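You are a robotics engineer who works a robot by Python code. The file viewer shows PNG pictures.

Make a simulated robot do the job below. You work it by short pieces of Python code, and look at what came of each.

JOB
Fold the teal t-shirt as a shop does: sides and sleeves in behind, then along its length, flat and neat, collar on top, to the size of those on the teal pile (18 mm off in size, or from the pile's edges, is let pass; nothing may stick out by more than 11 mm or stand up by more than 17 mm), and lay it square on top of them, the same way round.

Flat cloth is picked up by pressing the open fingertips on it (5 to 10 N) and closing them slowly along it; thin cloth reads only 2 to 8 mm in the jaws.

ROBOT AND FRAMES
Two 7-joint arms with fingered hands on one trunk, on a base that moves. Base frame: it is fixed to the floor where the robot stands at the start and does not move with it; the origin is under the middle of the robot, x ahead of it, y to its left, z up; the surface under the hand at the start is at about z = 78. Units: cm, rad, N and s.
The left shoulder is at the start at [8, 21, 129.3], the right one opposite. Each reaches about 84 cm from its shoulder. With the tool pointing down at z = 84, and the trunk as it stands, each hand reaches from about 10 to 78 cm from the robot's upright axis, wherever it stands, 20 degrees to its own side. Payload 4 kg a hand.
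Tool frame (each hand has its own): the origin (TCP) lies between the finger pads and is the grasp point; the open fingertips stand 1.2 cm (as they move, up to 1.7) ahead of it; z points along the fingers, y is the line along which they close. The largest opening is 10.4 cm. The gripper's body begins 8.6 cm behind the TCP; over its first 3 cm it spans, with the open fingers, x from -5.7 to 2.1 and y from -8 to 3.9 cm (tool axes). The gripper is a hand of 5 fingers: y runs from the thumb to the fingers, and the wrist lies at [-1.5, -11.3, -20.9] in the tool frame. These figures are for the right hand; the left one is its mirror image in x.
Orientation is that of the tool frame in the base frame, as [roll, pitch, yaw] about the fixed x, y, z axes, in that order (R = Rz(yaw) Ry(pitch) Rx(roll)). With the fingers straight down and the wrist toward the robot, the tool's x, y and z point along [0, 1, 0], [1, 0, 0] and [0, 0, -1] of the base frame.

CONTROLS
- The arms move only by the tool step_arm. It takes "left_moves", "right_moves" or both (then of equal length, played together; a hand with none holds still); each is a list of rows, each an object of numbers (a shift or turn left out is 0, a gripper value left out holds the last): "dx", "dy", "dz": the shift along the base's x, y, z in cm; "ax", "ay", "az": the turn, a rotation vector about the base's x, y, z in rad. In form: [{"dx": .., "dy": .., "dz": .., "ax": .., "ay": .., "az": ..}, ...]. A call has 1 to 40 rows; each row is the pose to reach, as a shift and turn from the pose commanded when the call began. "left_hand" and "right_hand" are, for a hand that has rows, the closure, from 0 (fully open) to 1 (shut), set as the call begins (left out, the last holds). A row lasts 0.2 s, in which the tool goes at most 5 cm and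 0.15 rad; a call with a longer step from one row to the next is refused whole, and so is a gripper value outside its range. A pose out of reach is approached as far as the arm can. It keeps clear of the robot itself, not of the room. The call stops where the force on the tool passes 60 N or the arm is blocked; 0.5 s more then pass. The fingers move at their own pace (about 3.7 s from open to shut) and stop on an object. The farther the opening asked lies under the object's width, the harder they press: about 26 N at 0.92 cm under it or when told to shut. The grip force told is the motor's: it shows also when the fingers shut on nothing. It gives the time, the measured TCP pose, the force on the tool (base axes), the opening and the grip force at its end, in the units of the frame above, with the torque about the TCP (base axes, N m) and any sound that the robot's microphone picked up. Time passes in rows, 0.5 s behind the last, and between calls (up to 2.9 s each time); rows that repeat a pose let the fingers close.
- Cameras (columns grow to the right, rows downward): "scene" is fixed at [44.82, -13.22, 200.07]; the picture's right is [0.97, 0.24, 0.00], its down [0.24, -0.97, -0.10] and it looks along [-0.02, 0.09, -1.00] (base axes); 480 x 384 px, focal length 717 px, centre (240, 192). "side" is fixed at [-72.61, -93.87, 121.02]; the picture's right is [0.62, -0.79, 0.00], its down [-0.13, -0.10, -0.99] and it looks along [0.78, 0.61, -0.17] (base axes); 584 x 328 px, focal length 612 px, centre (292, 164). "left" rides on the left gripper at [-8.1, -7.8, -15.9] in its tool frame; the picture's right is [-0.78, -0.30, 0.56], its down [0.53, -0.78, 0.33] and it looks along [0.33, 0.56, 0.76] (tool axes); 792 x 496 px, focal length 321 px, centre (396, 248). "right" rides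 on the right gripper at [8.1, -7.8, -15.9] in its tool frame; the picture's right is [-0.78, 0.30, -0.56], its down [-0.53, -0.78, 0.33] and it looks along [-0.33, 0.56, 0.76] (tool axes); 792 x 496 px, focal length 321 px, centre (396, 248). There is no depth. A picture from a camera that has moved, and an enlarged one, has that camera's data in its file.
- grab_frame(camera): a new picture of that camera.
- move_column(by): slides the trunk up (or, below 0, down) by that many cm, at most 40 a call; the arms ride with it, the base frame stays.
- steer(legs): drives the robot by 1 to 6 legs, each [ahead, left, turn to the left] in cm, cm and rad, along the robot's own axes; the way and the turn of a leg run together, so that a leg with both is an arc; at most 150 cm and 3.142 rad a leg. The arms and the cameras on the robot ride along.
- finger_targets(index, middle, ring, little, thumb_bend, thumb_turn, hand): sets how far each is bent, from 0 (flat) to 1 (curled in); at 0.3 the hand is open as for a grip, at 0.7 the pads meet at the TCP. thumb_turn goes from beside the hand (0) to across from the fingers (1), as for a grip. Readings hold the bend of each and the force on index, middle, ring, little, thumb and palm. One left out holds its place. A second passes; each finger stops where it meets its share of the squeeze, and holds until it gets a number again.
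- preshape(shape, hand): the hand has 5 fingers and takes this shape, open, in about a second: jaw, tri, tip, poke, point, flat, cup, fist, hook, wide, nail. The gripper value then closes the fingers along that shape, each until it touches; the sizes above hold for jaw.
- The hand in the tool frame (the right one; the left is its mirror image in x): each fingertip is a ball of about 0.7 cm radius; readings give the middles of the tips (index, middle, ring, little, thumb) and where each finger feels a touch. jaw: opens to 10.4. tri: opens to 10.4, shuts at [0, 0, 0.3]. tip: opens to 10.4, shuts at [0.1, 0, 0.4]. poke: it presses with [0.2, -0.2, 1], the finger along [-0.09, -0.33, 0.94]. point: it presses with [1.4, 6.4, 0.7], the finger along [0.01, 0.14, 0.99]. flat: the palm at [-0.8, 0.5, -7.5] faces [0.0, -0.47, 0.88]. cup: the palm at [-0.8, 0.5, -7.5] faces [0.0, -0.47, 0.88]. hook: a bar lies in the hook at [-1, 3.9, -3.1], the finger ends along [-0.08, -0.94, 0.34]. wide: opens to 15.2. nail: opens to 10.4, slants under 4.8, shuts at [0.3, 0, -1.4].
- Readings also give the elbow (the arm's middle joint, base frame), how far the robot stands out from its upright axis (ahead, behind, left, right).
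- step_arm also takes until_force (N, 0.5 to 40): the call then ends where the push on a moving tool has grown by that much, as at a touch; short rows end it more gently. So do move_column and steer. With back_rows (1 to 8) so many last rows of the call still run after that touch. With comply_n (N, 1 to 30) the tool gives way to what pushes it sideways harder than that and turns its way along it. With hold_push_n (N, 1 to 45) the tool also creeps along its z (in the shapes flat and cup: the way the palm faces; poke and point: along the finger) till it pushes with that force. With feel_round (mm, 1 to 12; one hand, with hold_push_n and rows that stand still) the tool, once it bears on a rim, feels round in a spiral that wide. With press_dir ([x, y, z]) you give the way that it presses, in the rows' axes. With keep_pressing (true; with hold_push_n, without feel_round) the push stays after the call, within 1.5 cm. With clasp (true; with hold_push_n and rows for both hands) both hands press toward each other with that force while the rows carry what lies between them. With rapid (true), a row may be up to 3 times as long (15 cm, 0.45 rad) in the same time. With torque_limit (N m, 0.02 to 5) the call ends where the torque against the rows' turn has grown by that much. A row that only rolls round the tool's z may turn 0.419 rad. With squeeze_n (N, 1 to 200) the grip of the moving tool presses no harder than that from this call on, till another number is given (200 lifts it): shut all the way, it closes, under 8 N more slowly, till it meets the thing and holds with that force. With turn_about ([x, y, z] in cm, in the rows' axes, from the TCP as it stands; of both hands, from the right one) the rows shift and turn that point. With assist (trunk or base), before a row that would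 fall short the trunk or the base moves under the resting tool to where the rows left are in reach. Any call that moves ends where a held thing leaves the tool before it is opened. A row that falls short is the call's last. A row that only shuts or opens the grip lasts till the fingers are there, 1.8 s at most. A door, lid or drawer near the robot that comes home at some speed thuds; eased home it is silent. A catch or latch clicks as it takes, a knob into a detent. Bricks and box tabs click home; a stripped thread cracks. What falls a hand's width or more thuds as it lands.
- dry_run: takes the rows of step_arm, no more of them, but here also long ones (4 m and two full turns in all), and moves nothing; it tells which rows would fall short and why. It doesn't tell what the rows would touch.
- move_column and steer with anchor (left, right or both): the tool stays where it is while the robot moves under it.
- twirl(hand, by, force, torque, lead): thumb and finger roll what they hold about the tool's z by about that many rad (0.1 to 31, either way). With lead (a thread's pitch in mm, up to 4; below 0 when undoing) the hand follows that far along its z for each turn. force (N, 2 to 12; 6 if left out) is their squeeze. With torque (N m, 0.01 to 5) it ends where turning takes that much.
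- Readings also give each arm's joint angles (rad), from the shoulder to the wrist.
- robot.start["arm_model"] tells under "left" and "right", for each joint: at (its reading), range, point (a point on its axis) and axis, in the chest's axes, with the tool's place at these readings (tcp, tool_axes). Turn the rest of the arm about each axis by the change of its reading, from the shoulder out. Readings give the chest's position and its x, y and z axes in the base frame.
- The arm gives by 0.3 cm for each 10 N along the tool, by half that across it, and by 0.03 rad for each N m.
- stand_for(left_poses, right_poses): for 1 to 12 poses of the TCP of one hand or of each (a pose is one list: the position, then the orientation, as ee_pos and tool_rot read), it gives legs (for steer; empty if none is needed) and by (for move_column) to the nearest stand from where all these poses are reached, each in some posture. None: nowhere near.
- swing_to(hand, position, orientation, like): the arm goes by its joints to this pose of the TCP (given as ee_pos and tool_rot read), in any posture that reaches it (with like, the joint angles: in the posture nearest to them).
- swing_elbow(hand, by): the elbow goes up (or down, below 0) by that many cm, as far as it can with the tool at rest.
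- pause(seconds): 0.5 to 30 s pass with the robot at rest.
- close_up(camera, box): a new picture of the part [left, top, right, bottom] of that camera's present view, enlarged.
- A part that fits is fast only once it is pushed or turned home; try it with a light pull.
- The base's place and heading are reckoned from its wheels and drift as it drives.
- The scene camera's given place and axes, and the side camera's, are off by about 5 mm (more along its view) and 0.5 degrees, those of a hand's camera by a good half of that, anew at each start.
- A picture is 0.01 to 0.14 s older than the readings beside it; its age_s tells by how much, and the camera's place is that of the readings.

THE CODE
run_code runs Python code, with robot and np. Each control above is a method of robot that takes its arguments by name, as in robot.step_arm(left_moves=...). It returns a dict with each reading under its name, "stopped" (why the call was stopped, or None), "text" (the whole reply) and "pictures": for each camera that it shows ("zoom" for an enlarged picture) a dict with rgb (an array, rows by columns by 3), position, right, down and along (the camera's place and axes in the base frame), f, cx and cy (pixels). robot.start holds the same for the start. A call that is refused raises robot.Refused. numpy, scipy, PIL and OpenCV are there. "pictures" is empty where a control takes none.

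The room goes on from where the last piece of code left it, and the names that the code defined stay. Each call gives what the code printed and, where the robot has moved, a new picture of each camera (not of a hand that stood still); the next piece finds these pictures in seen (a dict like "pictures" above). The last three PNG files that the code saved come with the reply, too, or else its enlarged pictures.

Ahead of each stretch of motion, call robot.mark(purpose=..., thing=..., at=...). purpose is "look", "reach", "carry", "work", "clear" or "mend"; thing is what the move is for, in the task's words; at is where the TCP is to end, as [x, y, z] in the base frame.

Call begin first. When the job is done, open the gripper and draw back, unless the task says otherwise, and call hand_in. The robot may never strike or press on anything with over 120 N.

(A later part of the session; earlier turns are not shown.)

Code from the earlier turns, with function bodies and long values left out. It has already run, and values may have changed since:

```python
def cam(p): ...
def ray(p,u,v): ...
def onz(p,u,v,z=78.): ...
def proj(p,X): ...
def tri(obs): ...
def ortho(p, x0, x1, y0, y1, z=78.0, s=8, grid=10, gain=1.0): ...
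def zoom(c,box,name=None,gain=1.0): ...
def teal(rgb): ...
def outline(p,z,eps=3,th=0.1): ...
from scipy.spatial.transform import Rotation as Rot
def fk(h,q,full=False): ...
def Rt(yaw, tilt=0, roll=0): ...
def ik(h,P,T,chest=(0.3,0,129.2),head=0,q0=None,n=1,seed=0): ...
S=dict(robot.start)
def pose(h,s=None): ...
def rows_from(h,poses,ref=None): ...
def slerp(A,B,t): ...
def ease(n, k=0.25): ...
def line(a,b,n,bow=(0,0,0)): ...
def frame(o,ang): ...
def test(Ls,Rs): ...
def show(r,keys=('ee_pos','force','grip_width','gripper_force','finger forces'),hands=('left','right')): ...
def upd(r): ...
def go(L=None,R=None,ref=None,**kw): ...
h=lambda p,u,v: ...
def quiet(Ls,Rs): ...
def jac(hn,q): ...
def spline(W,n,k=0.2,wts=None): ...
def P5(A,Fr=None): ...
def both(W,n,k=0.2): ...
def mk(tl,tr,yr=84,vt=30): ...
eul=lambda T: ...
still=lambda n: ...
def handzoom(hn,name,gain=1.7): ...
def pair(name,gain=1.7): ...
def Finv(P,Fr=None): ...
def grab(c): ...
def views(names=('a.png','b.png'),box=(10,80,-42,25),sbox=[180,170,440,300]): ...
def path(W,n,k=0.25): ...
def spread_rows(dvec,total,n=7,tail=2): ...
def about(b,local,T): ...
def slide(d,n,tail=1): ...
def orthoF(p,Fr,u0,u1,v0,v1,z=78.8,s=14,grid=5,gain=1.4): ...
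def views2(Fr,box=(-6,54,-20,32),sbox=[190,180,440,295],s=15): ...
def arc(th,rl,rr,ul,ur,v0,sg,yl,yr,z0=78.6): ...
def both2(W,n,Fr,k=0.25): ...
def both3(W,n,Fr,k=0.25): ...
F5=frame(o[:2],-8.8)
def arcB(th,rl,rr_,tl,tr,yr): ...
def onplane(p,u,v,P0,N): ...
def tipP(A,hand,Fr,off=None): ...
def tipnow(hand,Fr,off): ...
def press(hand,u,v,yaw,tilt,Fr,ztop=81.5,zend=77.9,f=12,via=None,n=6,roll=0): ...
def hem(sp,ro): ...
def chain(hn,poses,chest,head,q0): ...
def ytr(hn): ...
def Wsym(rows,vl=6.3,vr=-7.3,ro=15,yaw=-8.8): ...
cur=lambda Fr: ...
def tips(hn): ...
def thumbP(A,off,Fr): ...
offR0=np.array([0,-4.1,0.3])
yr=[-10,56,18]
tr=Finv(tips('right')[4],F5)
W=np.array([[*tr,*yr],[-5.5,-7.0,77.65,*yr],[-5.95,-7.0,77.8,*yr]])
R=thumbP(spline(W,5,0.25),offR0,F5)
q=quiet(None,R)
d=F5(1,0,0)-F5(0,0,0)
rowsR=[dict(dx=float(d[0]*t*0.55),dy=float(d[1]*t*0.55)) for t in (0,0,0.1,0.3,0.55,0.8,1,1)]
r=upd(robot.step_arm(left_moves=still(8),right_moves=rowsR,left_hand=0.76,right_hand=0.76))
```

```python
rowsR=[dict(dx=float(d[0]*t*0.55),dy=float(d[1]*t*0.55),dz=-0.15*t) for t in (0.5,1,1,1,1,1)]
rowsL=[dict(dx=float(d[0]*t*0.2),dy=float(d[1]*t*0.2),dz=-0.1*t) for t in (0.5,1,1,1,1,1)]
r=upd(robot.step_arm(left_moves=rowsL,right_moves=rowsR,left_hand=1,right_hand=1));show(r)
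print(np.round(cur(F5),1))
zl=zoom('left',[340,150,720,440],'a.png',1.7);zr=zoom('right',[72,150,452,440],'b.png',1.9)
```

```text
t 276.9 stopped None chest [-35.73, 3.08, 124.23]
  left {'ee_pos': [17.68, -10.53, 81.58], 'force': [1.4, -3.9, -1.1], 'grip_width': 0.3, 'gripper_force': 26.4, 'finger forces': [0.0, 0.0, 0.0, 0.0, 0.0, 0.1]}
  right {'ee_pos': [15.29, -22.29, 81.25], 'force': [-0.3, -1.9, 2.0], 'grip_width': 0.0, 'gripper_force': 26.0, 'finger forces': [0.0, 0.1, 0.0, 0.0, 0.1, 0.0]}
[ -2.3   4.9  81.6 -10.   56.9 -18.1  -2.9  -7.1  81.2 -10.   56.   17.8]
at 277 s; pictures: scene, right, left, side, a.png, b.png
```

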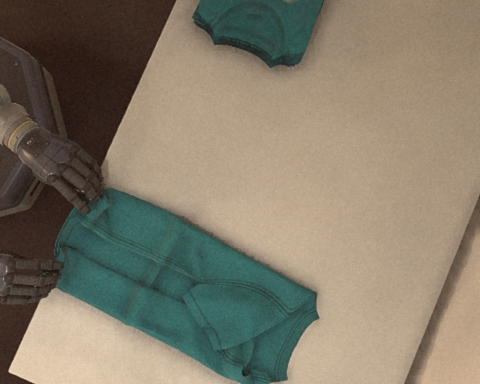

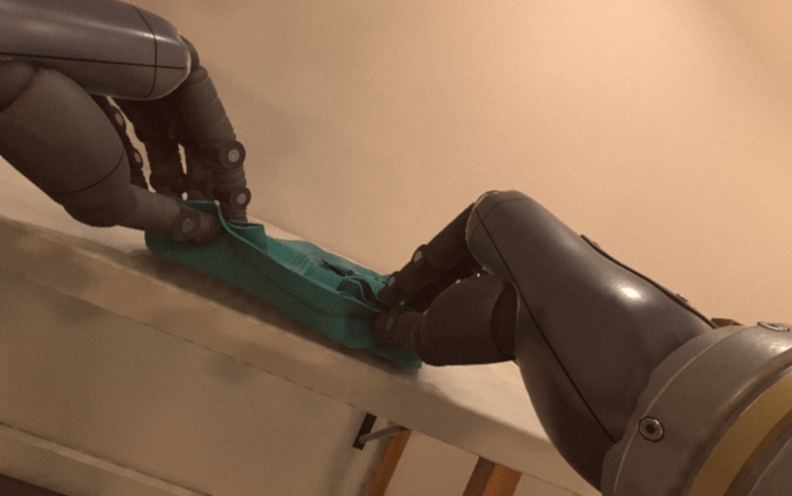

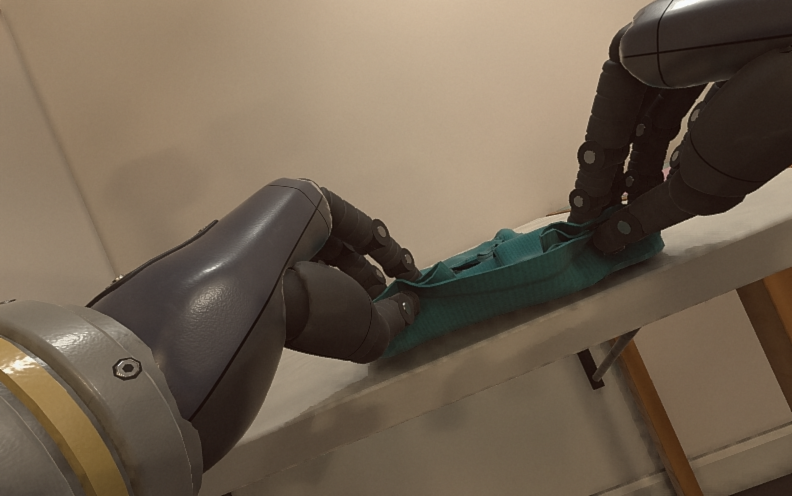

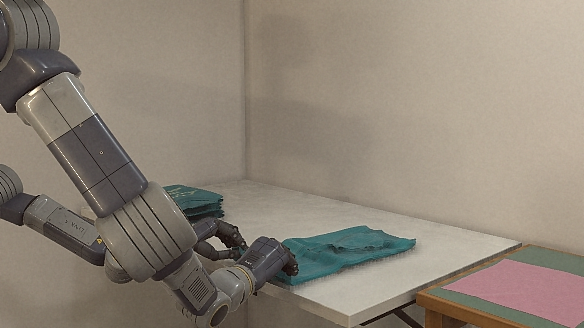

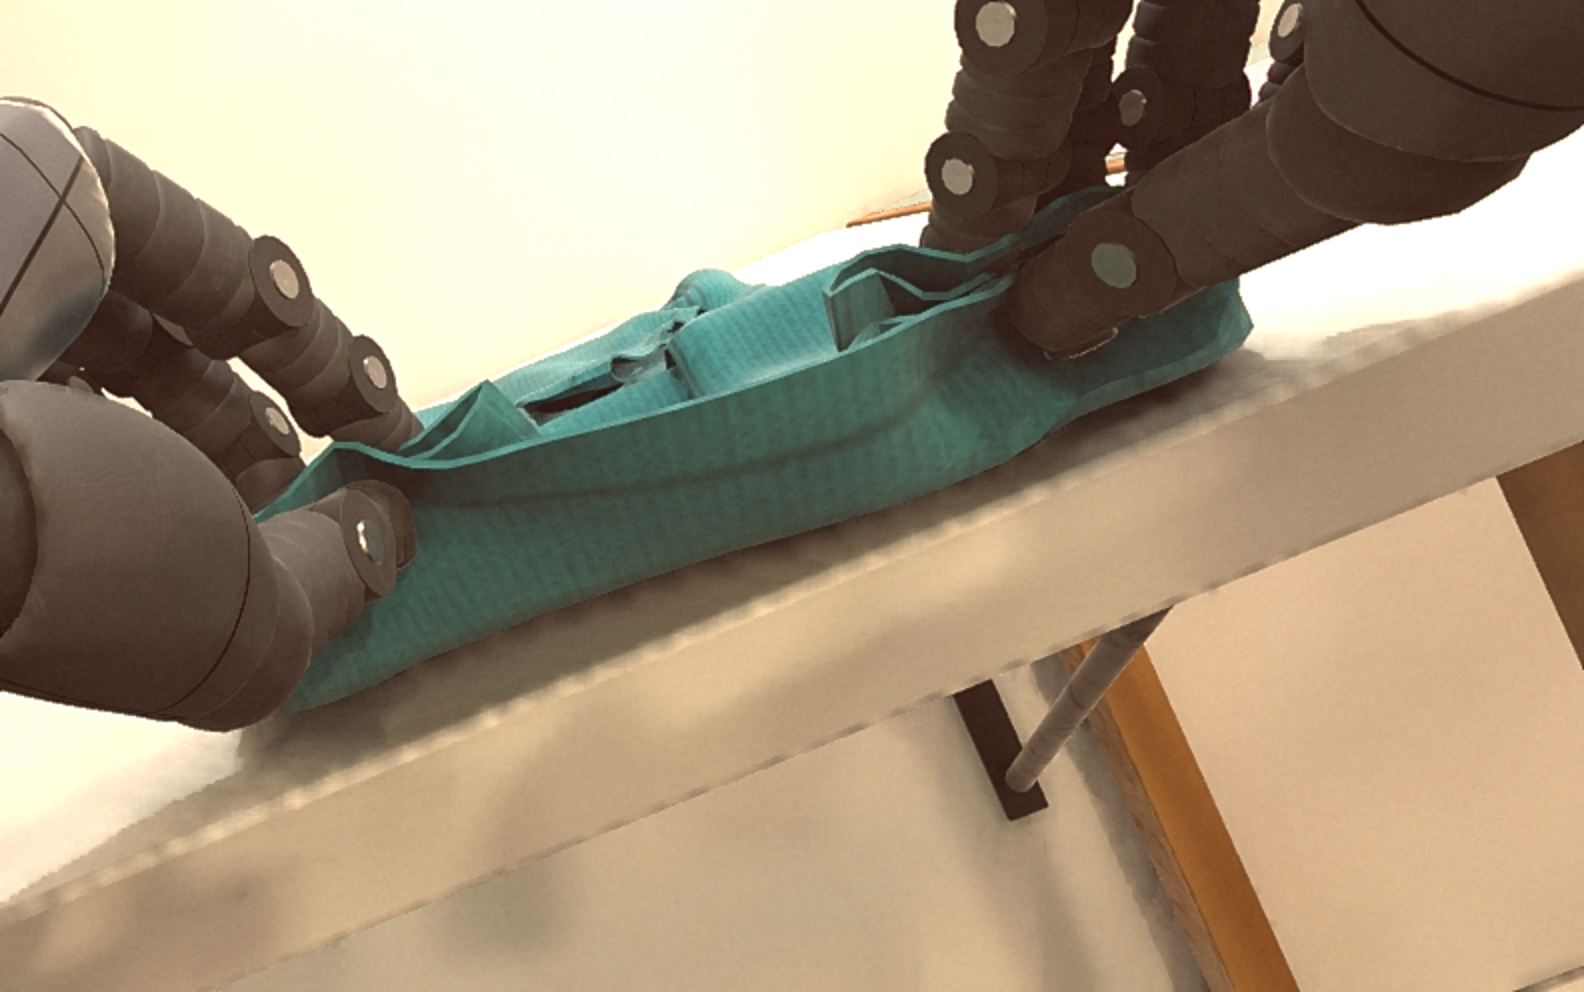

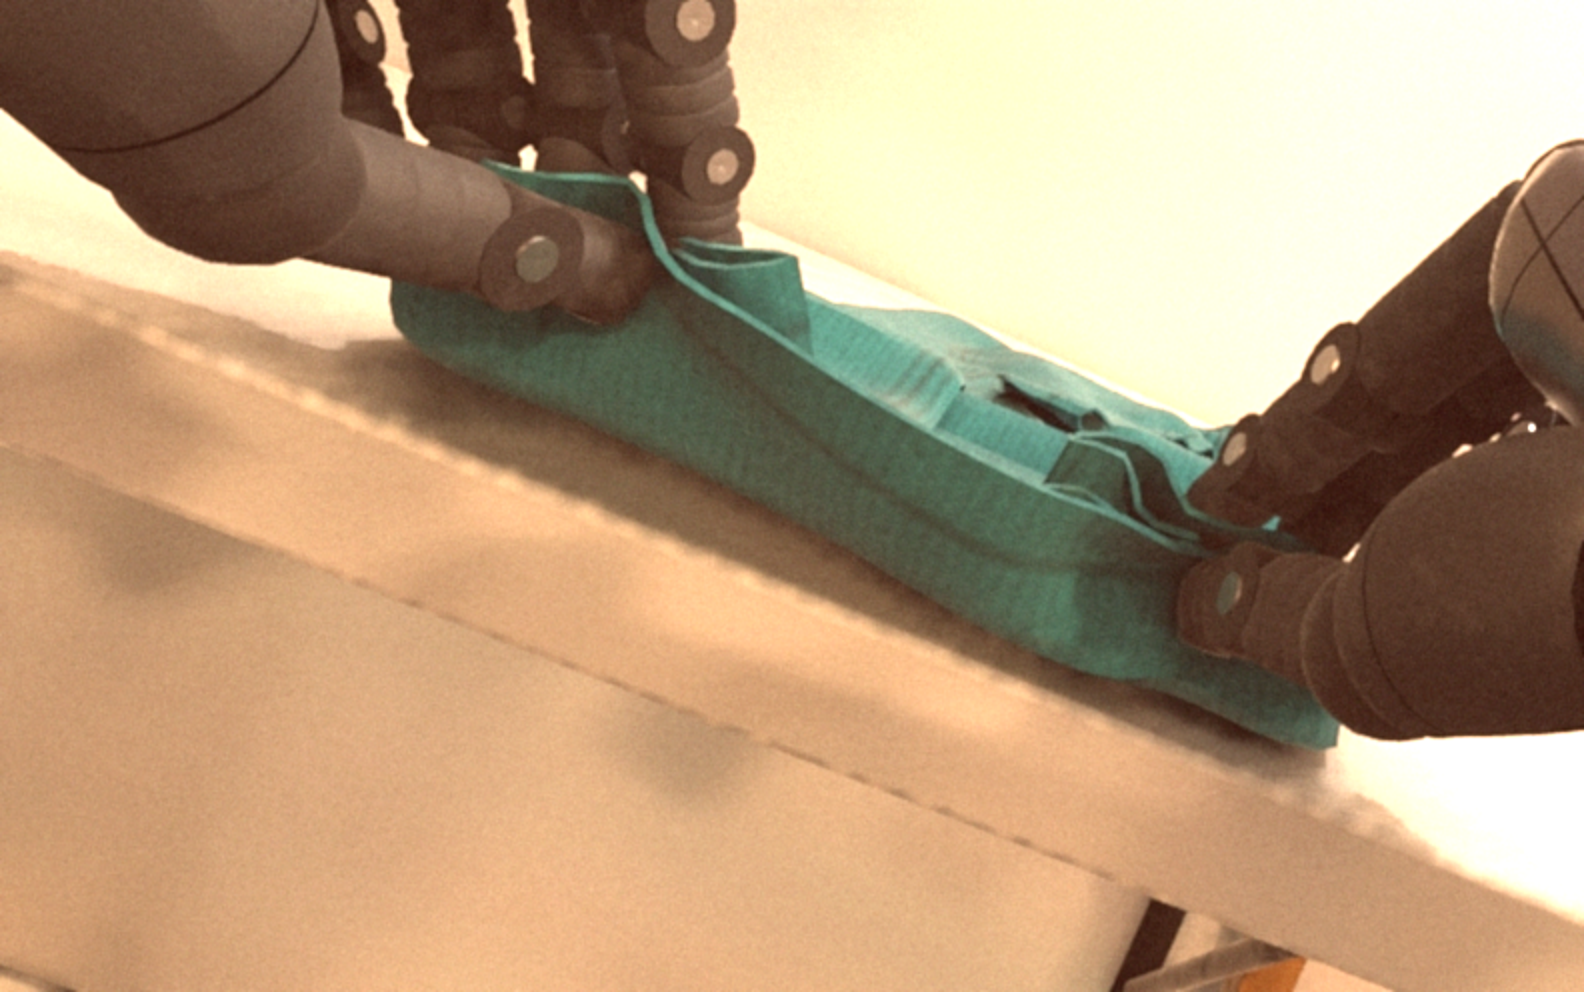

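```python
def W2h(rows,yaw=-10):
    # rows: u,z,tilt,vcentre,half,roll ; left grip is 0.3 deeper and 0.5 further in
    return np.array([[u+0.25,vc+hf,z,yaw,t,-ro,u-0.25,vc-hf,z,yaw,t,ro] for u,z,t,vc,hf,ro in rows])
for top in [(-12,98,5),(-14,100,0),(-16,100,-5),(-13,103,-5),(-18,96,0)]:
    W=np.vstack([cur(F5),W2h([(-5,86,42,-1.1,6.2,18),(top[0]*0.7,(top[1]+88)/2,20,-1.0,6.3,18),(*top,-1.0,6.3,18)])])
    L,R=both3(W,20,F5);print(top,quiet(L,R))
```

```text
(-12, 98, 5) every row is in reach
(-14, 100, 0) right hand would fall short: row 17 (row 17: the arm would meet the robot's body; short by 1.1 cm and 0.052 rad; another posture of the arm reaches the last pose; with assist the robot looks for a place from which the rows are in reach)
(-16, 100, -5) right hand would fall short: row 16 (row 16: the arm would meet the robot's body; short by 0.3 cm and 0.017 rad; another posture of the arm reaches the last pose; with assist the robot looks for a place from which the rows are in reach)
(-13, 103, -5) every row is in reach
(-18, 96, 0) every row is in reach
at 277 s; pictures: scene, side
```

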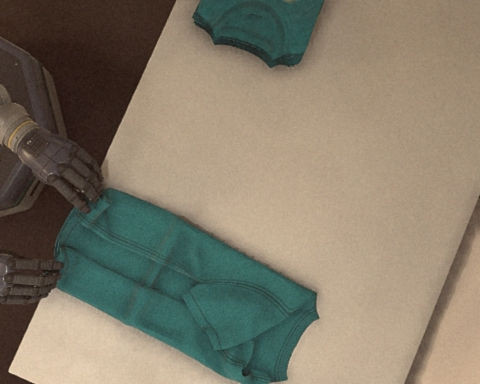

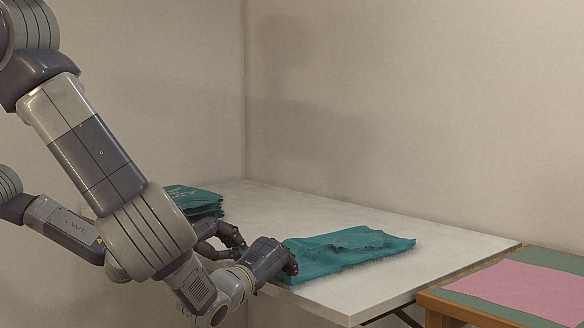

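```python
def W2h(rows,yaw=-10,du=0.6):
    return np.array([[u+du,vc+hf,z,yaw,t,-ro,u-du,vc-hf,z,yaw,t,ro] for u,z,t,vc,hf,ro in rows])
W=np.vstack([cur(F5),W2h([(-5.5,85.5,42,-1.1,6.2,18),(-9,92,20,-1.2,6.3,18),(-12,98,5,-1.3,6.3,18)])])
L,R=both3(W,20,F5);q=quiet(L,R);print(q)
robot.mark(purpose='work',thing='teal t-shirt, fold along its length',at=[float(x) for x in L[-1][0]])
if 'short' not in q:
    r=go(L,R)
    p=views2(F5,box=(-16,40,-22,26),sbox=[150,140,410,320])
```

```text
right hand would fall short: row 19 (row 19: the arm would meet the robot's body; short by 0.5 cm and 0.017 rad; another posture of the arm reaches the last pose; with assist the robot looks for a place from which the rows are in reach)
at 277 s; pictures: scene, side
```

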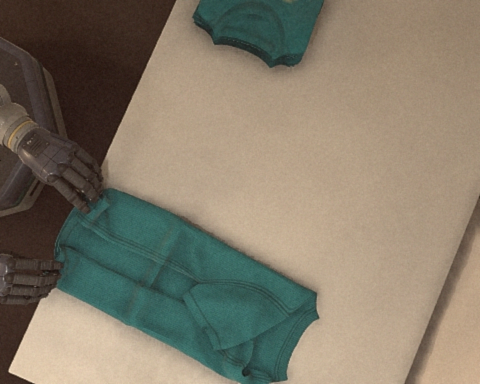

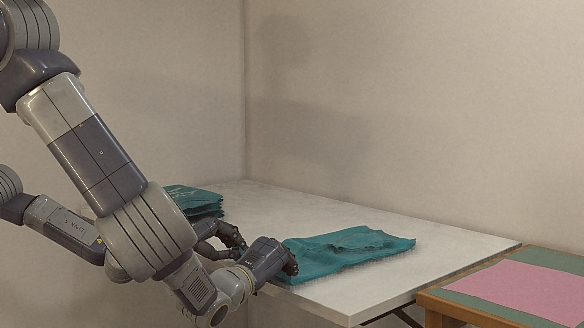

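```python
opts={'a':[(-5.5,85.5,38,-1.1,6.2,18),(-9,91,12,-1.2,6.3,18),(-13,97,-5,-1.3,6.3,18)],
'b':[(-6,85,38,-1.1,6.2,18),(-11,90,12,-1.2,6.3,18),(-15,95,0,-1.3,6.3,18)],
'c':[(-5.5,85.5,38,-1.1,6.2,20),(-9,92,14,-1.2,6.3,22),(-12,98,0,-1.3,6.3,22)],
'd':[(-5,86,38,-1.1,6.2,18),(-8,93,10,-1.2,6.3,18),(-11,99,-8,-1.3,6.3,18)]}
for k,v in opts.items():
    L,R=both3(np.vstack([cur(F5),W2h(v)]),20,F5);print(k,quiet(L,R)[:130])
```

```text
a right hand would fall short: row 16 (row 16: the arm would meet the robot's body; short by 1.2 cm and 0.052 rad; another posture o
b every row is in reach
c right hand would fall short: row 16 (row 16: the arm would meet the robot's body; short by 0.7 cm and 0.035 rad; another posture o
d right hand would fall short: row 15 (row 15: the arm would meet the robot's body; short by 0.9 cm and 0.052 rad; another posture o
at 277 s; pictures: scene, side
```

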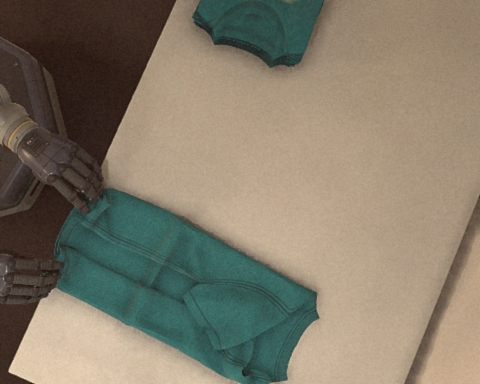

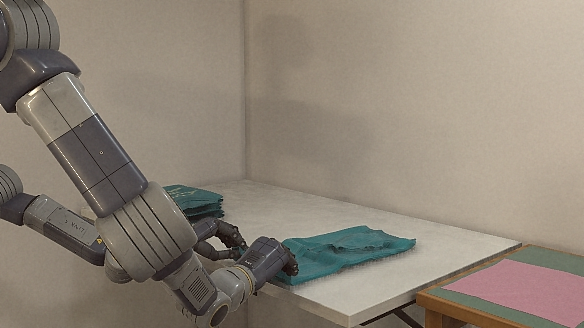

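```python
L,R=both3(np.vstack([cur(F5),W2h(opts['b'])]),20,F5)
robot.mark(purpose='work',thing='teal t-shirt, fold along its length',at=[float(x) for x in L[-1][0]])
r=go(L,R);print(S['left_joint angles'],S['right_joint angles'])
p=views2(F5,box=(-16,40,-22,26),sbox=[150,140,410,320])
```

```text
t 282.9 stopped None chest [-35.77, 3.0, 124.12]
  left {'ee_pos': [5.81, -8.57, 94.96], 'force': [0.3, -0.9, 0.3], 'grip_width': 0.0, 'gripper_force': 25.5, 'finger forces': [0.0, 0.0, 0.0, 0.0, 0.0, 0.1]}
  right {'ee_pos': [2.67, -20.78, 95.0], 'force': [1.5, -1.4, -0.3], 'grip_width': 0.0, 'gripper_force': 26.1, 'finger forces': [0.0, 0.0, 0.0, 0.1, 0.0, 0.1]}
[1.581, -0.496, -1.913, 2.012, -0.41, -1.419, 0.298] [0.932, 1.735, -2.117, 2.086, 0.621, -0.574, 1.756]
at 285 s; pictures: scene, right, left, side, a.png, b.png
```

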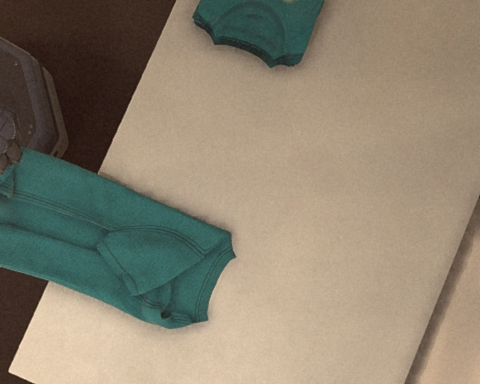

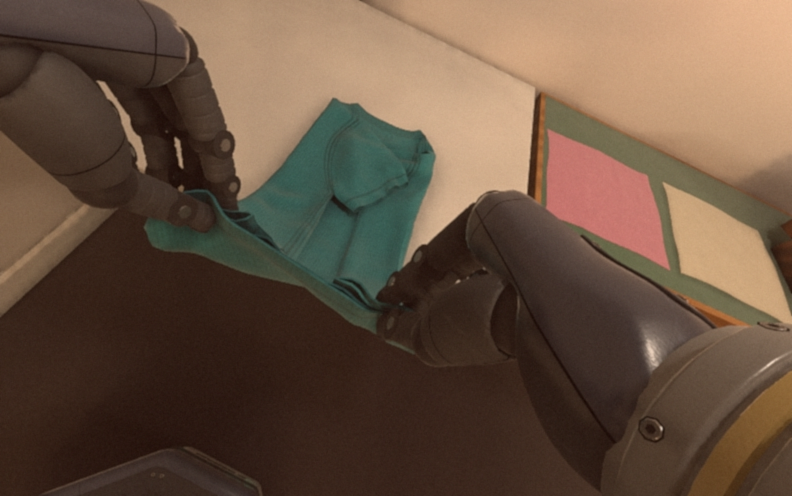

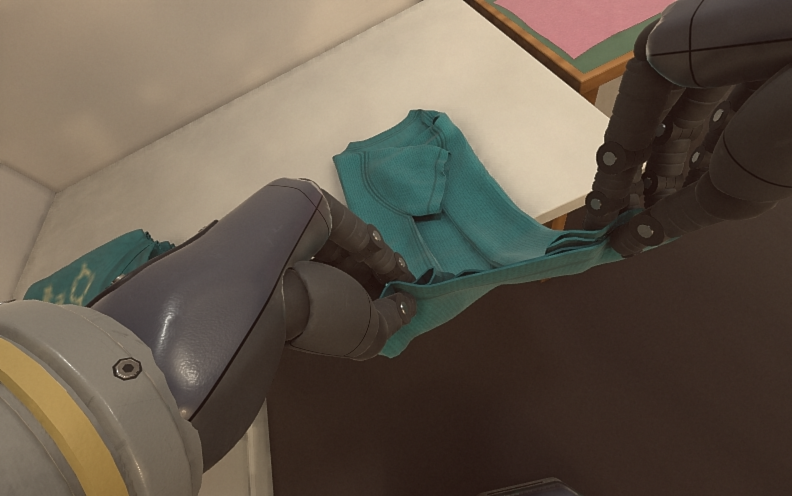

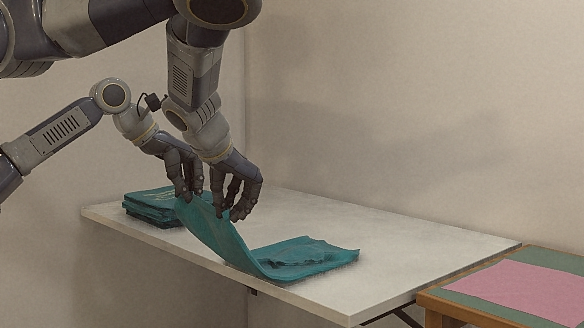

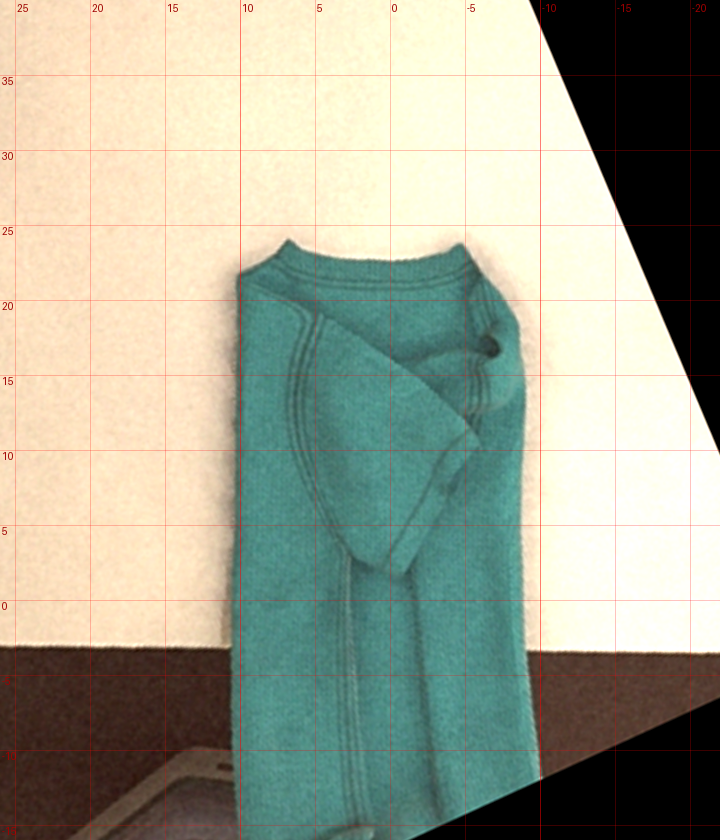

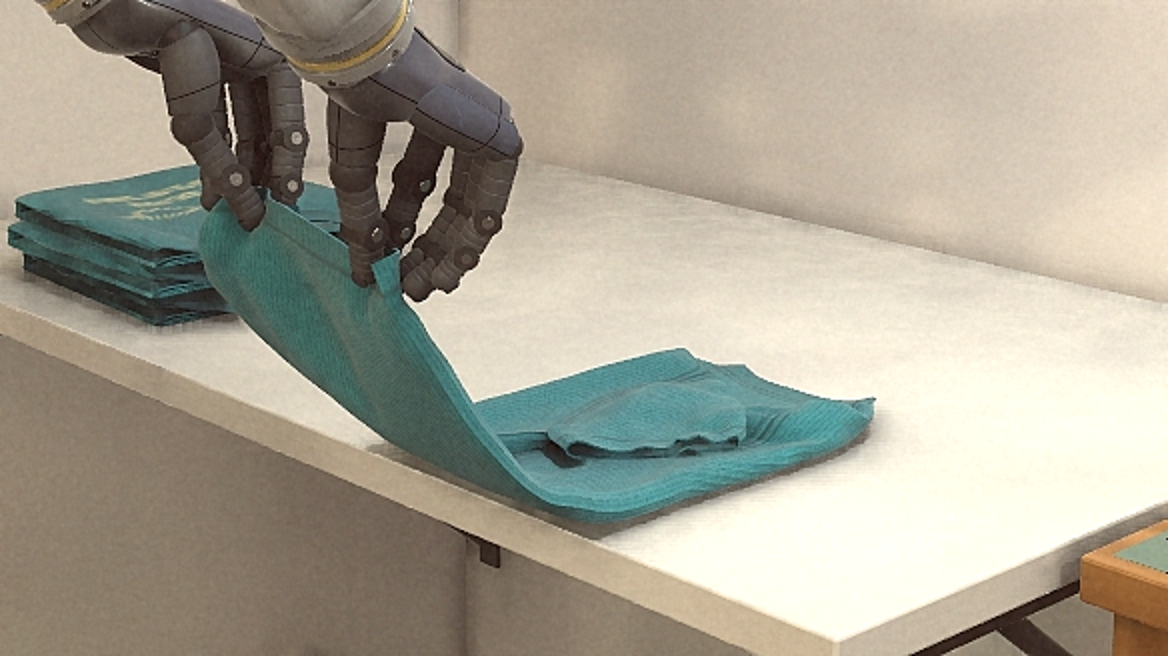

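```python
zd=zoom('side',[112,172,232,240],'a.png',1.7)
zl=zoom('left',[0,200,200,325],'b.png',1.7)
zs=zoom('scene',[180,0,340,128],'c.png',1.6)
print(zl['position'])
```

```text
[ -2.43 -10.2  112.56]
at 291 s; pictures: a.png, b.png, c.png
```

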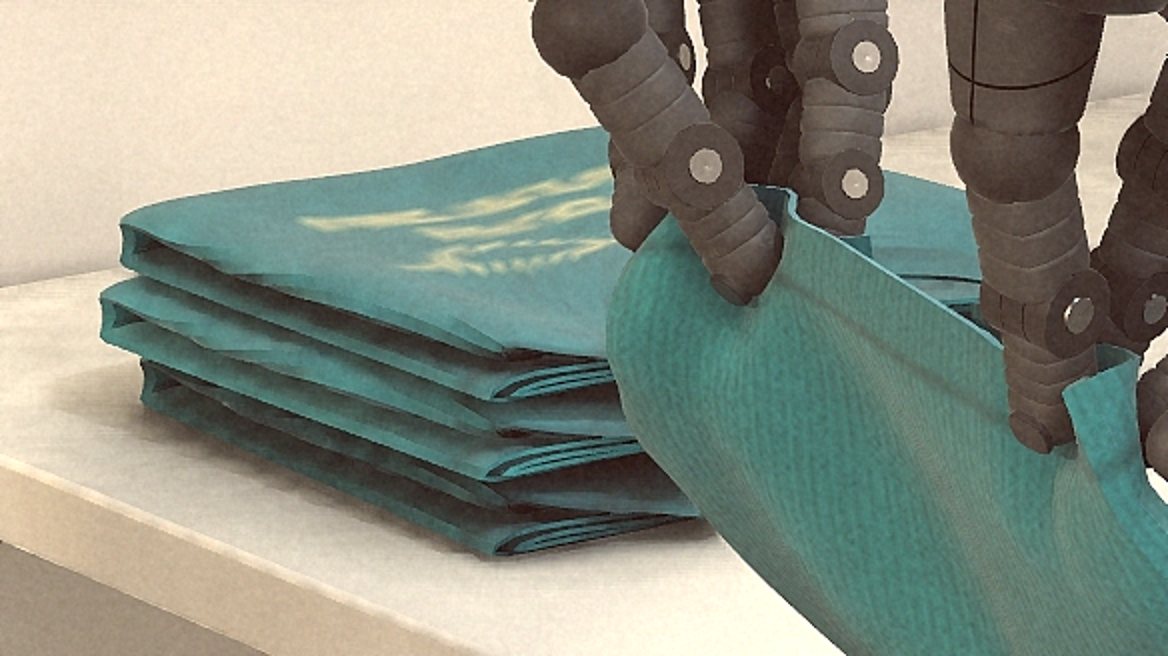

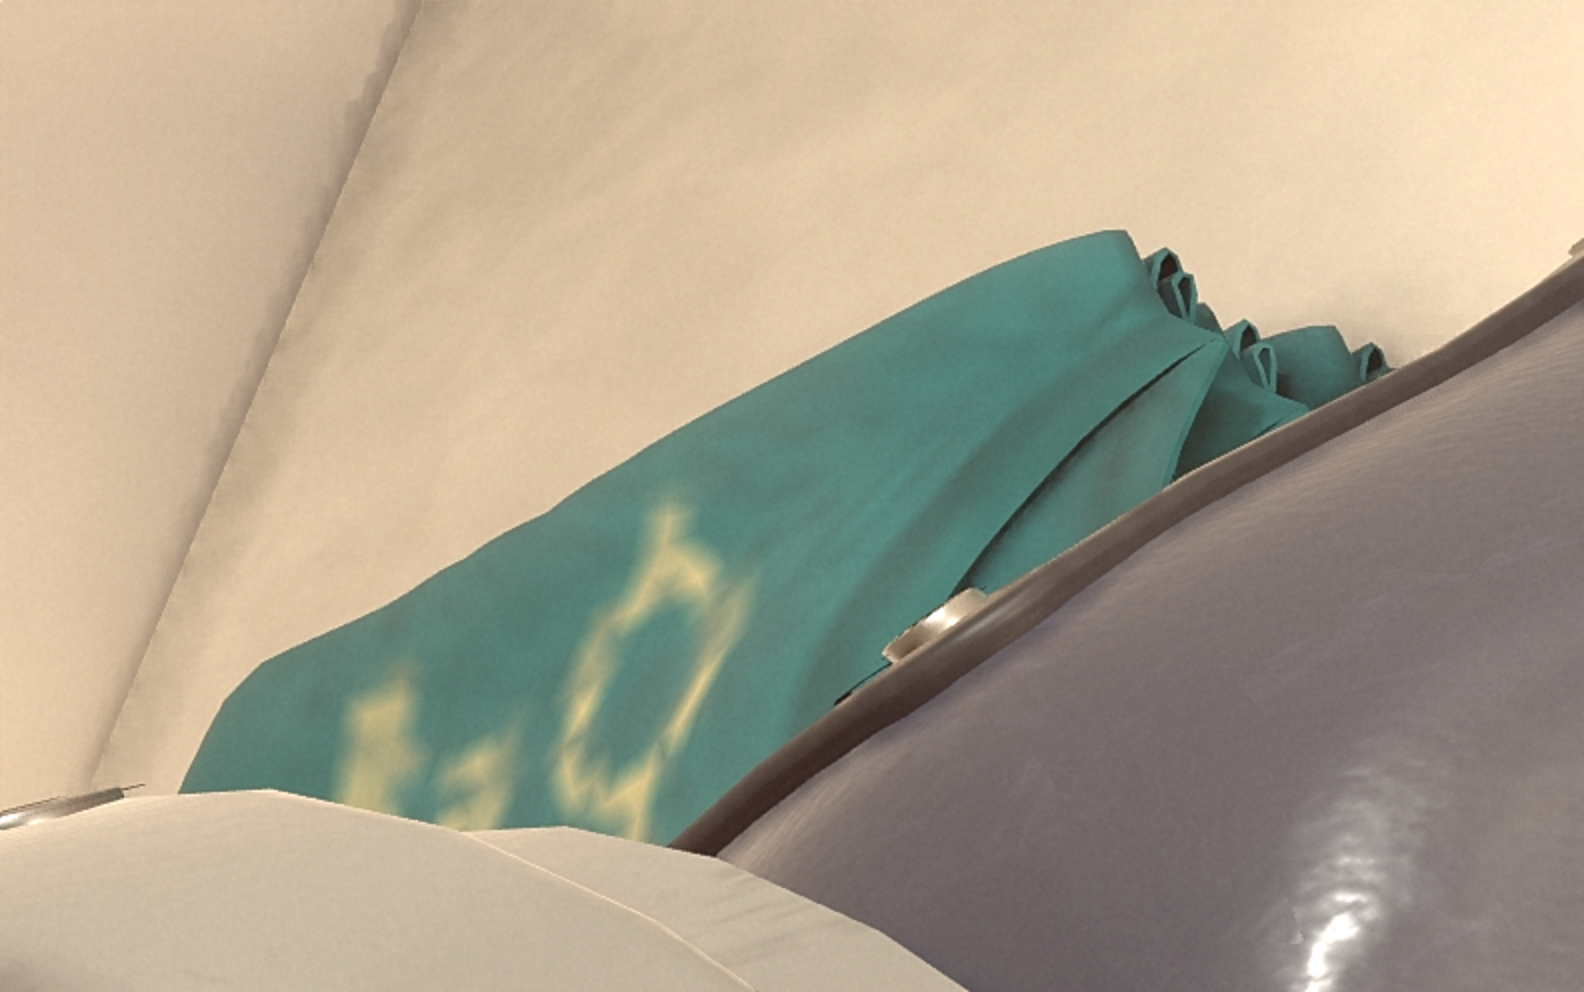

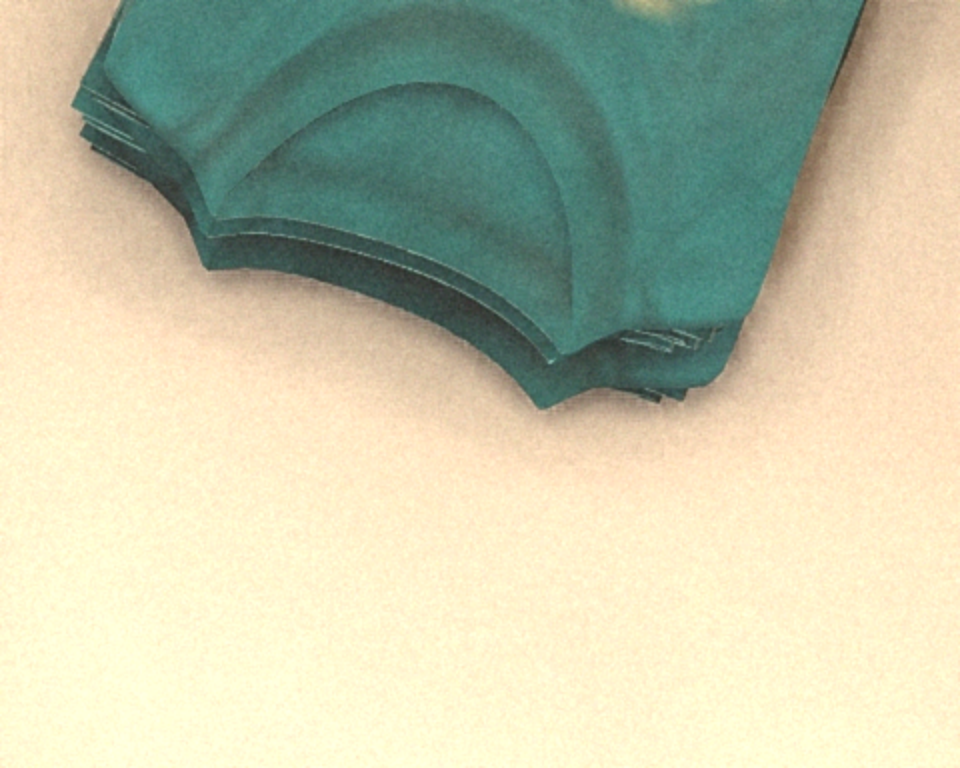

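```python
for nm,a_,b_ in [('far shoulder',(1122,232),(742,315)),('far peak',(1222,340),(556,362))]:
    o=tri([h(zl,*a_),h(zs,*b_)]);print(nm,np.round(o[0],2),o[1])
for z in (83,83.5,84):
    print(z,[np.round(onz(zl,u/2,v/2,z),1) for u,v in [(1122,232),(1222,340),(262,662),(225,700),(182,790)]])
print([np.round(onz(zs,u/2,v/2,83.3),1) for u,v in [(105,68),(213,218),(556,362),(742,315),(858,5),(123,3)]])
# side camera: near face
for z in (78.1,):
    a=onz(zd,145/2,405/2,z);b=onz(zd,497/2,556/2,z);print(a,b,np.linalg.norm(a-b),np.degrees(np.arctan2(*(a-b)[[1,0]])))
N=np.array([np.sin(np.radians(82)),-np.cos(np.radians(82)),0])
for px in [(122,218),(122,262),(100,295),(100,335),(142,362),(142,400),(505,355),(495,397),(487,477),(497,556)]:
    print(px,np.round(onplane(zd,px[0]/2,px[1]/2,np.array([27.0,25.5,0]),N),1))
```

```text
far shoulder [46.93 22.42 83.78] [array([-11.2,   6.8]), array([1.5, 8.1])]
far peak [42.17 20.1  83.64] [array([-6.8,  4.4]), array([1. , 4.7])]
83 [array([48.3, 22.8, 83. ]), array([43.2, 20.5, 83. ]), array([51.9, 44.4, 83. ]), array([51.4, 45.2, 83. ]), array([49.4, 45.8, 83. ])]
83.5 [array([47.4, 22.2, 83.5]), array([42.4, 19.9, 83.5]), array([51. , 43.5, 83.5]), array([50.5, 44.3, 83.5]), array([48.5, 44.9, 83.5])]
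84 [array([46.5, 21.6, 84. ]), array([41.6, 19.4, 84. ]), array([50.1, 42.6, 84. ]), array([49.6, 43.4, 84. ]), array([47.6, 43.9, 84. ])]
[array([27.8, 25.6, 83.3]), array([31.8, 22.1, 83.3]), array([42.1, 20.4, 83.3]), array([46.8, 23. , 83.3]), array([47.8, 32.4, 83.3]), array([27.8, 27.5, 83.3])]
[30.56045125 46.66813373 78.1       ] [26.30420273 25.95193085 78.1       ] 21.148917537309806 78.38985501592752
(122, 218) [30.  46.5 83.8]
(122, 262) [30.  46.6 82.5]
(100, 295) [30.2 48.  81.3]
(100, 335) [30.2 48.1 80.1]
(142, 362) [29.8 45.7 79.7]
(142, 400) [29.9 45.8 78.5]
(505, 355) [27.1 26.3 83.4]
(495, 397) [27.2 26.9 82.1]
(487, 477) [27.3 27.4 79.8]
(497, 556) [27.2 27.1 77.7]
at 291 s; pictures: none, as the robot has not moved
```

```python
P1=[(-14.3,99,-3,-1.0,6.3,18),(-12.5,102,-6,-0.8,6.3,18),(-5,103,-10,-0.6,6.3,18)]
for tl_ in (-10,-15,-22):
    P2=[(4,98,tl_,-0.6,6.3,18),(10,90,tl_,-0.6,6.3,18),(12.8,84,tl_,-0.6,6.3,18)]
    L,R=both3(np.vstack([cur(F5),W2h(P1+P2,du=0.3)]),32,F5);print(tl_,quiet(L,R))
```

```text
-10 left hand would fall short: row 10, 11, 12, 13, 14, 15, 16, 17, 18, 19, 20, 21, 22, 23, 24, 25, 26, 27, 28, 29, 30, 31, 32 (row 10: joint 1, 2 at its end (1 is at the shoulder); short by 1.5 cm and 0.017 rad; another posture of the arm reaches the last pose; w
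-15 left hand would fall short: row 10, 11, 12, 13, 14, 15, 16, 17, 18, 19, 20, 21, 22, 23, 24, 25, 26, 27, 28, 29, 30, 31, 32 (row 10: joint 1, 2 at its end (1 is at the shoulder); short by 1.4 cm and 0.017 rad; another posture of the arm reaches the last pose; w | right hand would fall short: row 29, 30, 31, 32 (row 29: joint 4 at its end (1 is at the shoulder); short by 0.4 cm and 0.0 rad; the last pose is in reach with the trunk moved by -5.0 cm; with assist the robot looks for a place from which the rows are in reach
-22 left hand would fall short: row 10, 11, 12, 13, 14, 15, 16, 17, 18, 19, 20, 21, 22, 23, 24, 25, 26, 27, 28, 29, 30, 31, 32 (row 10: joint 1, 2 at its end (1 is at the shoulder); short by 1.4 cm and 0.017 rad; the last pose is in reach with the trunk moved by - | right hand would fall short: row 26, 27, 28, 29, 30, 31, 32 (row 26: joint 4 at its end (1 is at the shoulder); short by 0.8 cm and 0.0 rad; no clear posture reaches the last pose from here; it does with the base 10.0 cm ahead and 0.0 to the left; it does with
at 294 s; pictures: scene, side
```

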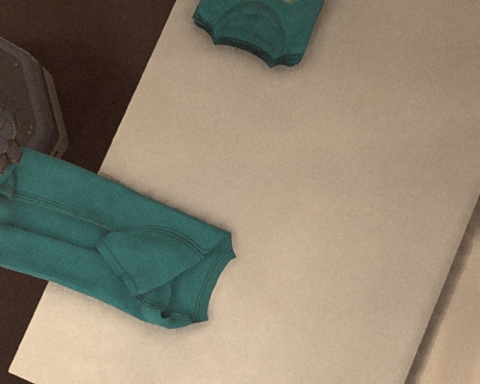

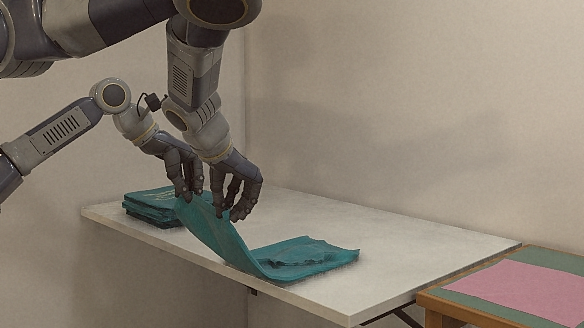

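```python
print(S['left_elbow'],S['right_elbow'],S['chest position'])
def selfmotion(hn,q0,steps=14,ds=0.15):
    out={}
    P0,T0=fk(hn,q0)
    def err(q):
        p,t=fk(hn,q);return np.r_[p-P0,30*Rot.from_matrix(t@T0.T).as_rotvec()]
    for sg in (1,-1):
        q=np.array(q0,float);prev=None;l=[]
        for i in range(steps):
            J=np.array([(err(q+1e-5*e)-err(q))/1e-5 for e in np.eye(7)]).T
            n=np.linalg.svd(J)[2][-1]
            if prev is None: n=n*np.sign(n[1])*sg
            elif n@prev<0: n=-n
            prev=n;q=q+ds*n
            for _ in range(3):
                J=np.array([(err(q+1e-5*e)-err(q))/1e-5 for e in np.eye(7)]).T;q=q-np.linalg.pinv(J)@err(q)
            l.append((np.round(q,2),np.round(fk(hn,q,True)[2][3],1)))
        out[sg]=l
    return out
o=selfmotion('left',S['left_joint angles'])
print('now',np.round(fk('left',S['left_joint angles'],True)[2][3],1))
for sg in o:
    for q,e in o[sg][1::2]: print(sg,q,e)
```

```text
[-27.9, 8.5, 97.4] [-25.2, -47.3, 130.1] [-35.77, 3.0, 124.12]
now [  6.    7.3 -26.7]
1 [ 1.71 -0.38 -2.11  2.01 -0.34 -1.47  0.42] [  7.5  10.6 -28.2]
1 [ 1.87 -0.31 -2.32  2.01 -0.29 -1.49  0.5 ] [  8.7  13.1 -29. ]
1 [ 2.06 -0.26 -2.54  2.01 -0.26 -1.51  0.57] [  9.7  15.  -29.4]
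1 [ 2.25 -0.24 -2.76  2.01 -0.22 -1.53  0.62] [ 10.5  16.4 -29.6]
1 [ 2.44 -0.22 -2.98  2.01 -0.2  -1.54  0.67] [ 11.2  17.7 -29.6]
1 [ 2.64 -0.22 -3.2   2.01 -0.17 -1.54  0.71] [ 11.9  18.8 -29.7]
1 [ 2.84 -0.23 -3.42  2.01 -0.14 -1.55  0.76] [ 12.7  20.  -29.6]
-1 [ 1.51 -0.65 -1.75  2.01 -0.48 -1.35  0.15] [  4.6   3.3 -24.1]
-1 [ 1.48 -0.83 -1.61  2.01 -0.56 -1.26 -0.01] [  3.7  -0.8 -20.3]
-1 [ 1.48 -1.01 -1.5   2.01 -0.61 -1.16 -0.17] [  3.4  -4.3 -15.7]
-1 [ 1.51 -1.2  -1.39  2.01 -0.66 -1.05 -0.34] [  4.   -6.9 -10.5]
-1 [ 1.55 -1.38 -1.28  2.01 -0.68 -0.93 -0.52] [ 5.2 -8.5 -5.1]
-1 [ 1.61 -1.55 -1.18  2.01 -0.68 -0.82 -0.7 ] [ 7.1 -9.1  0.2]
-1 [ 1.68 -1.7  -1.07  2.01 -0.64 -0.71 -0.89] [ 9.3 -8.6  4.9]
at 294 s; pictures: none, as the robot has not moved
```

```python
def tst(rows,n=32,du=0.3):
    L,R=both3(np.vstack([cur(F5),W2h([(u,z,t,-0.7,6.3,ro) for u,z,t,ro in rows],du=du)]),n,F5);q=quiet(L,R)
    import re
    return re.sub(r'\(1 is at the shoulder\)|another posture of the arm reaches the last pose|with assist.*?(\||$)','',q)[:330]
print(tst([(-14,100,12,18),(-5,102,22,18),(4,98,15,18),(10,90,0,18),(12.8,84,-10,18)]))
print(tst([(-14,100,20,18),(-5,102,32,18),(4,98,25,18),(10,90,5,18),(12.8,84,-10,18)]))
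print(tst([(-8,95,10,18),(0,95,10,18),(8,90,0,18),(12.8,84,-10,18)]))
print(tst([(-20,95,0,18),(-10,97,15,18),(0,96,15,18),(8,90,0,18),(12.8,84,-10,18)]))
print(tst([(-14,100,5,28),(-5,102,10,30),(4,98,5,28),(10,90,0,20),(12.8,84,-10,18)]))
```

```text
left hand would fall short: row 16, 17, 18, 19, 20, 21, 22, 23, 24, 25, 26, 27, 28, 29, 30, 31, 32 (row 16: joint 1, 2 at its end ; short by 0.7 cm and 0.017 rad; ; 
left hand would fall short: row 18, 19, 20, 21, 22, 23, 24, 25, 26, 27, 28, 29, 30, 31, 32 (row 18: joint 1 at its end ; short by 1.4 cm and 0.017 rad; ; 
left hand would fall short: row 14, 15, 16, 17, 18, 19, 20, 21, 22, 23, 24, 25, 26, 27, 28, 29, 30, 31, 32 (row 14: joint 1 at its end ; short by 0.7 cm and 0.0 rad; ; 
left hand would fall short: row 19, 20, 21, 22, 23, 24, 25, 26, 27, 28, 29, 30, 31, 32 (row 19: joint 1 at its end ; short by 1.7 cm and 0.0 rad; ; 
left hand would fall short: row 13, 14, 15, 16, 17, 18, 19, 20, 21, 22, 23, 24, 25, 26, 27, 28, 29, 30, 31, 32 (row 13: joint 1, 2 at its end ; short by 1.3 cm and 0.0 rad; ;
at 294 s; pictures: scene, side
```

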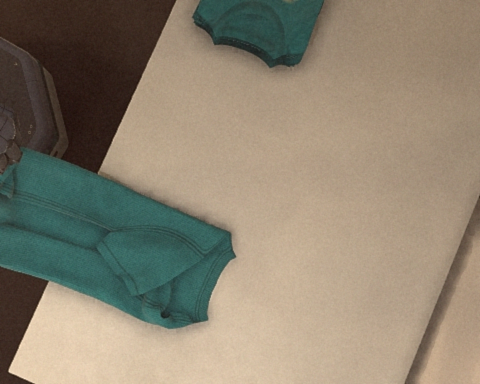

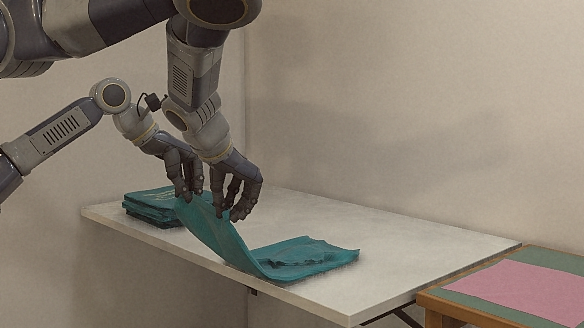

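```python
def tst(rows,n=36,du=0.3,wts=None):
    W=np.vstack([cur(F5),W2h([(u,z,t,-0.7,6.3,ro) for u,z,t,ro in rows],du=du)])
    w=np.linalg.norm(np.diff(W[:,:3],axis=0),axis=1)+0.25*np.abs(np.diff(W[:,4]))+0.25*np.abs(np.diff(W[:,5]))
    A=spline(W,n,0.1,w);L=P5(A[:,:6],F5);R=P5(A[:,6:],F5);q=quiet(L,R)
    import re
    print(re.sub(r'\(1 is at the shoulder\)|another posture of the arm reaches the last pose|with assist.*?(\||$)','',q)[:420]);return L,R
tail=[(4,98,15,18),(10,90,0,18),(12.8,84,-10,18)]
tst([(-17,95,25,18),(-19,96,35,18),(-8,100,35,18)]+tail)
tst([(-20,94,20,18),(-10,97,40,18)]+tail)
tst([(-16,93,30,18),(-8,94,45,18),(0,96,30,18)]+tail[1:])
for t in (0,15,25,35):
    P,T=P5(W2h([(-15,95,t,-1.3,6.3,18)])[:,:6],F5)[0]
    o=ik('left',P,T,chest=np.array(S['chest position']),head=-0.28,q0=[0.8,0.6,-1.7,2,0,-1,0.8]);print(t,[(round(e,2),np.round(q,2),round(m,2),np.round(fk('left',q,True)[2][3])) for e,q,m in o])
```

```text
every row is in reach
every row is in reach
every row is in reach
0 [(np.float64(0.0), array([ 0.57,  0.87, -1.56,  2.01,  0.32, -1.48,  1.48]), np.float64(0.53), array([ 26.,  35., -19.]))]
15 [(np.float64(0.0), array([-0.07,  0.02, -0.6 ,  2.07, -0.39, -1.22,  0.81]), np.float64(0.49), array([  7.,  22., -30.]))]
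25 [(np.float64(0.0), array([ 0.91,  0.45, -1.95,  2.07, -0.52, -1.25,  1.37]), np.float64(0.5), array([ 15.,  33., -27.]))]
35 [(np.float64(0.0), array([ 0.89,  0.57, -2.14,  2.02, -0.76, -1.27,  1.63]), np.float64(0.43), array([ 17.,  35., -25.]))]
at 294 s; pictures: scene, side
```

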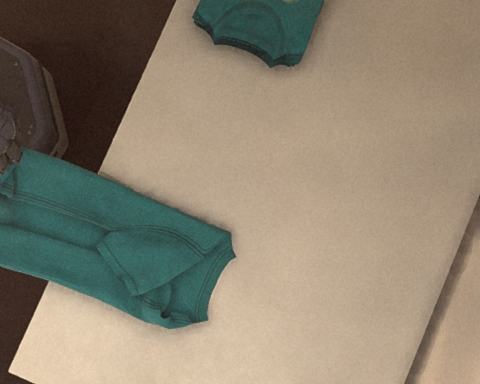

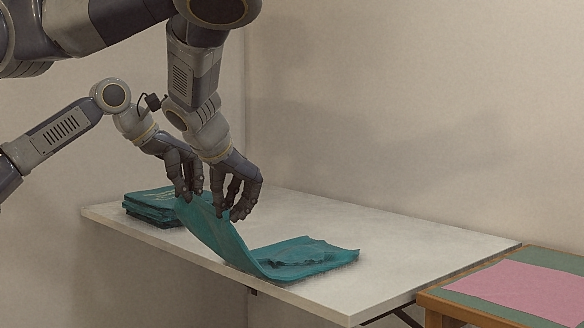

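```python
W=np.vstack([cur(F5),W2h([(-16.8,95.5,20,-1.1,6.3,18),(-18.3,96.2,34,-1.0,6.3,18)],du=0.5)])
A=spline(W,9,0.25,[1.,0.8]);L=P5(A[:,:6],F5);R=P5(A[:,6:],F5);q=quiet(L,R);print(q)
robot.mark(purpose='work',thing='teal t-shirt, fold along its length',at=[float(x) for x in L[-1][0]])
if 'short' not in q:
    r=go(L,R);print(S['left_joint angles'],S['right_joint angles'])
    p=views2(F5,box=(-16,40,-22,26),sbox=[150,140,410,320])
    tst([(-8,100.5,30,18)]+tail)
```

```text
every row is in reach
t 297.4 stopped None chest [-35.82, 3.09, 124.19]
  left {'ee_pos': [2.42, -7.7, 96.23], 'force': [0.6, -3.4, 0.8], 'grip_width': 0.0, 'gripper_force': 25.8, 'finger forces': [0.0, 0.1, 0.0, 0.0, 0.0, 0.0]}
  right {'ee_pos': [-0.51, -20.07, 96.28], 'force': [1.1, -1.1, 0.4], 'grip_width': 0.0, 'gripper_force': 26.2, 'finger forces': [0.1, 0.0, 0.0, 0.0, 0.0, 0.0]}
[1.11, 0.436, -2.328, 2.117, -0.853, -1.276, 1.503] [1.592, 1.084, -2.435, 2.248, -0.749, -0.616, 1.826]
every row is in reach
at 298 s; pictures: scene, right, left, side, a.png, b.png
```

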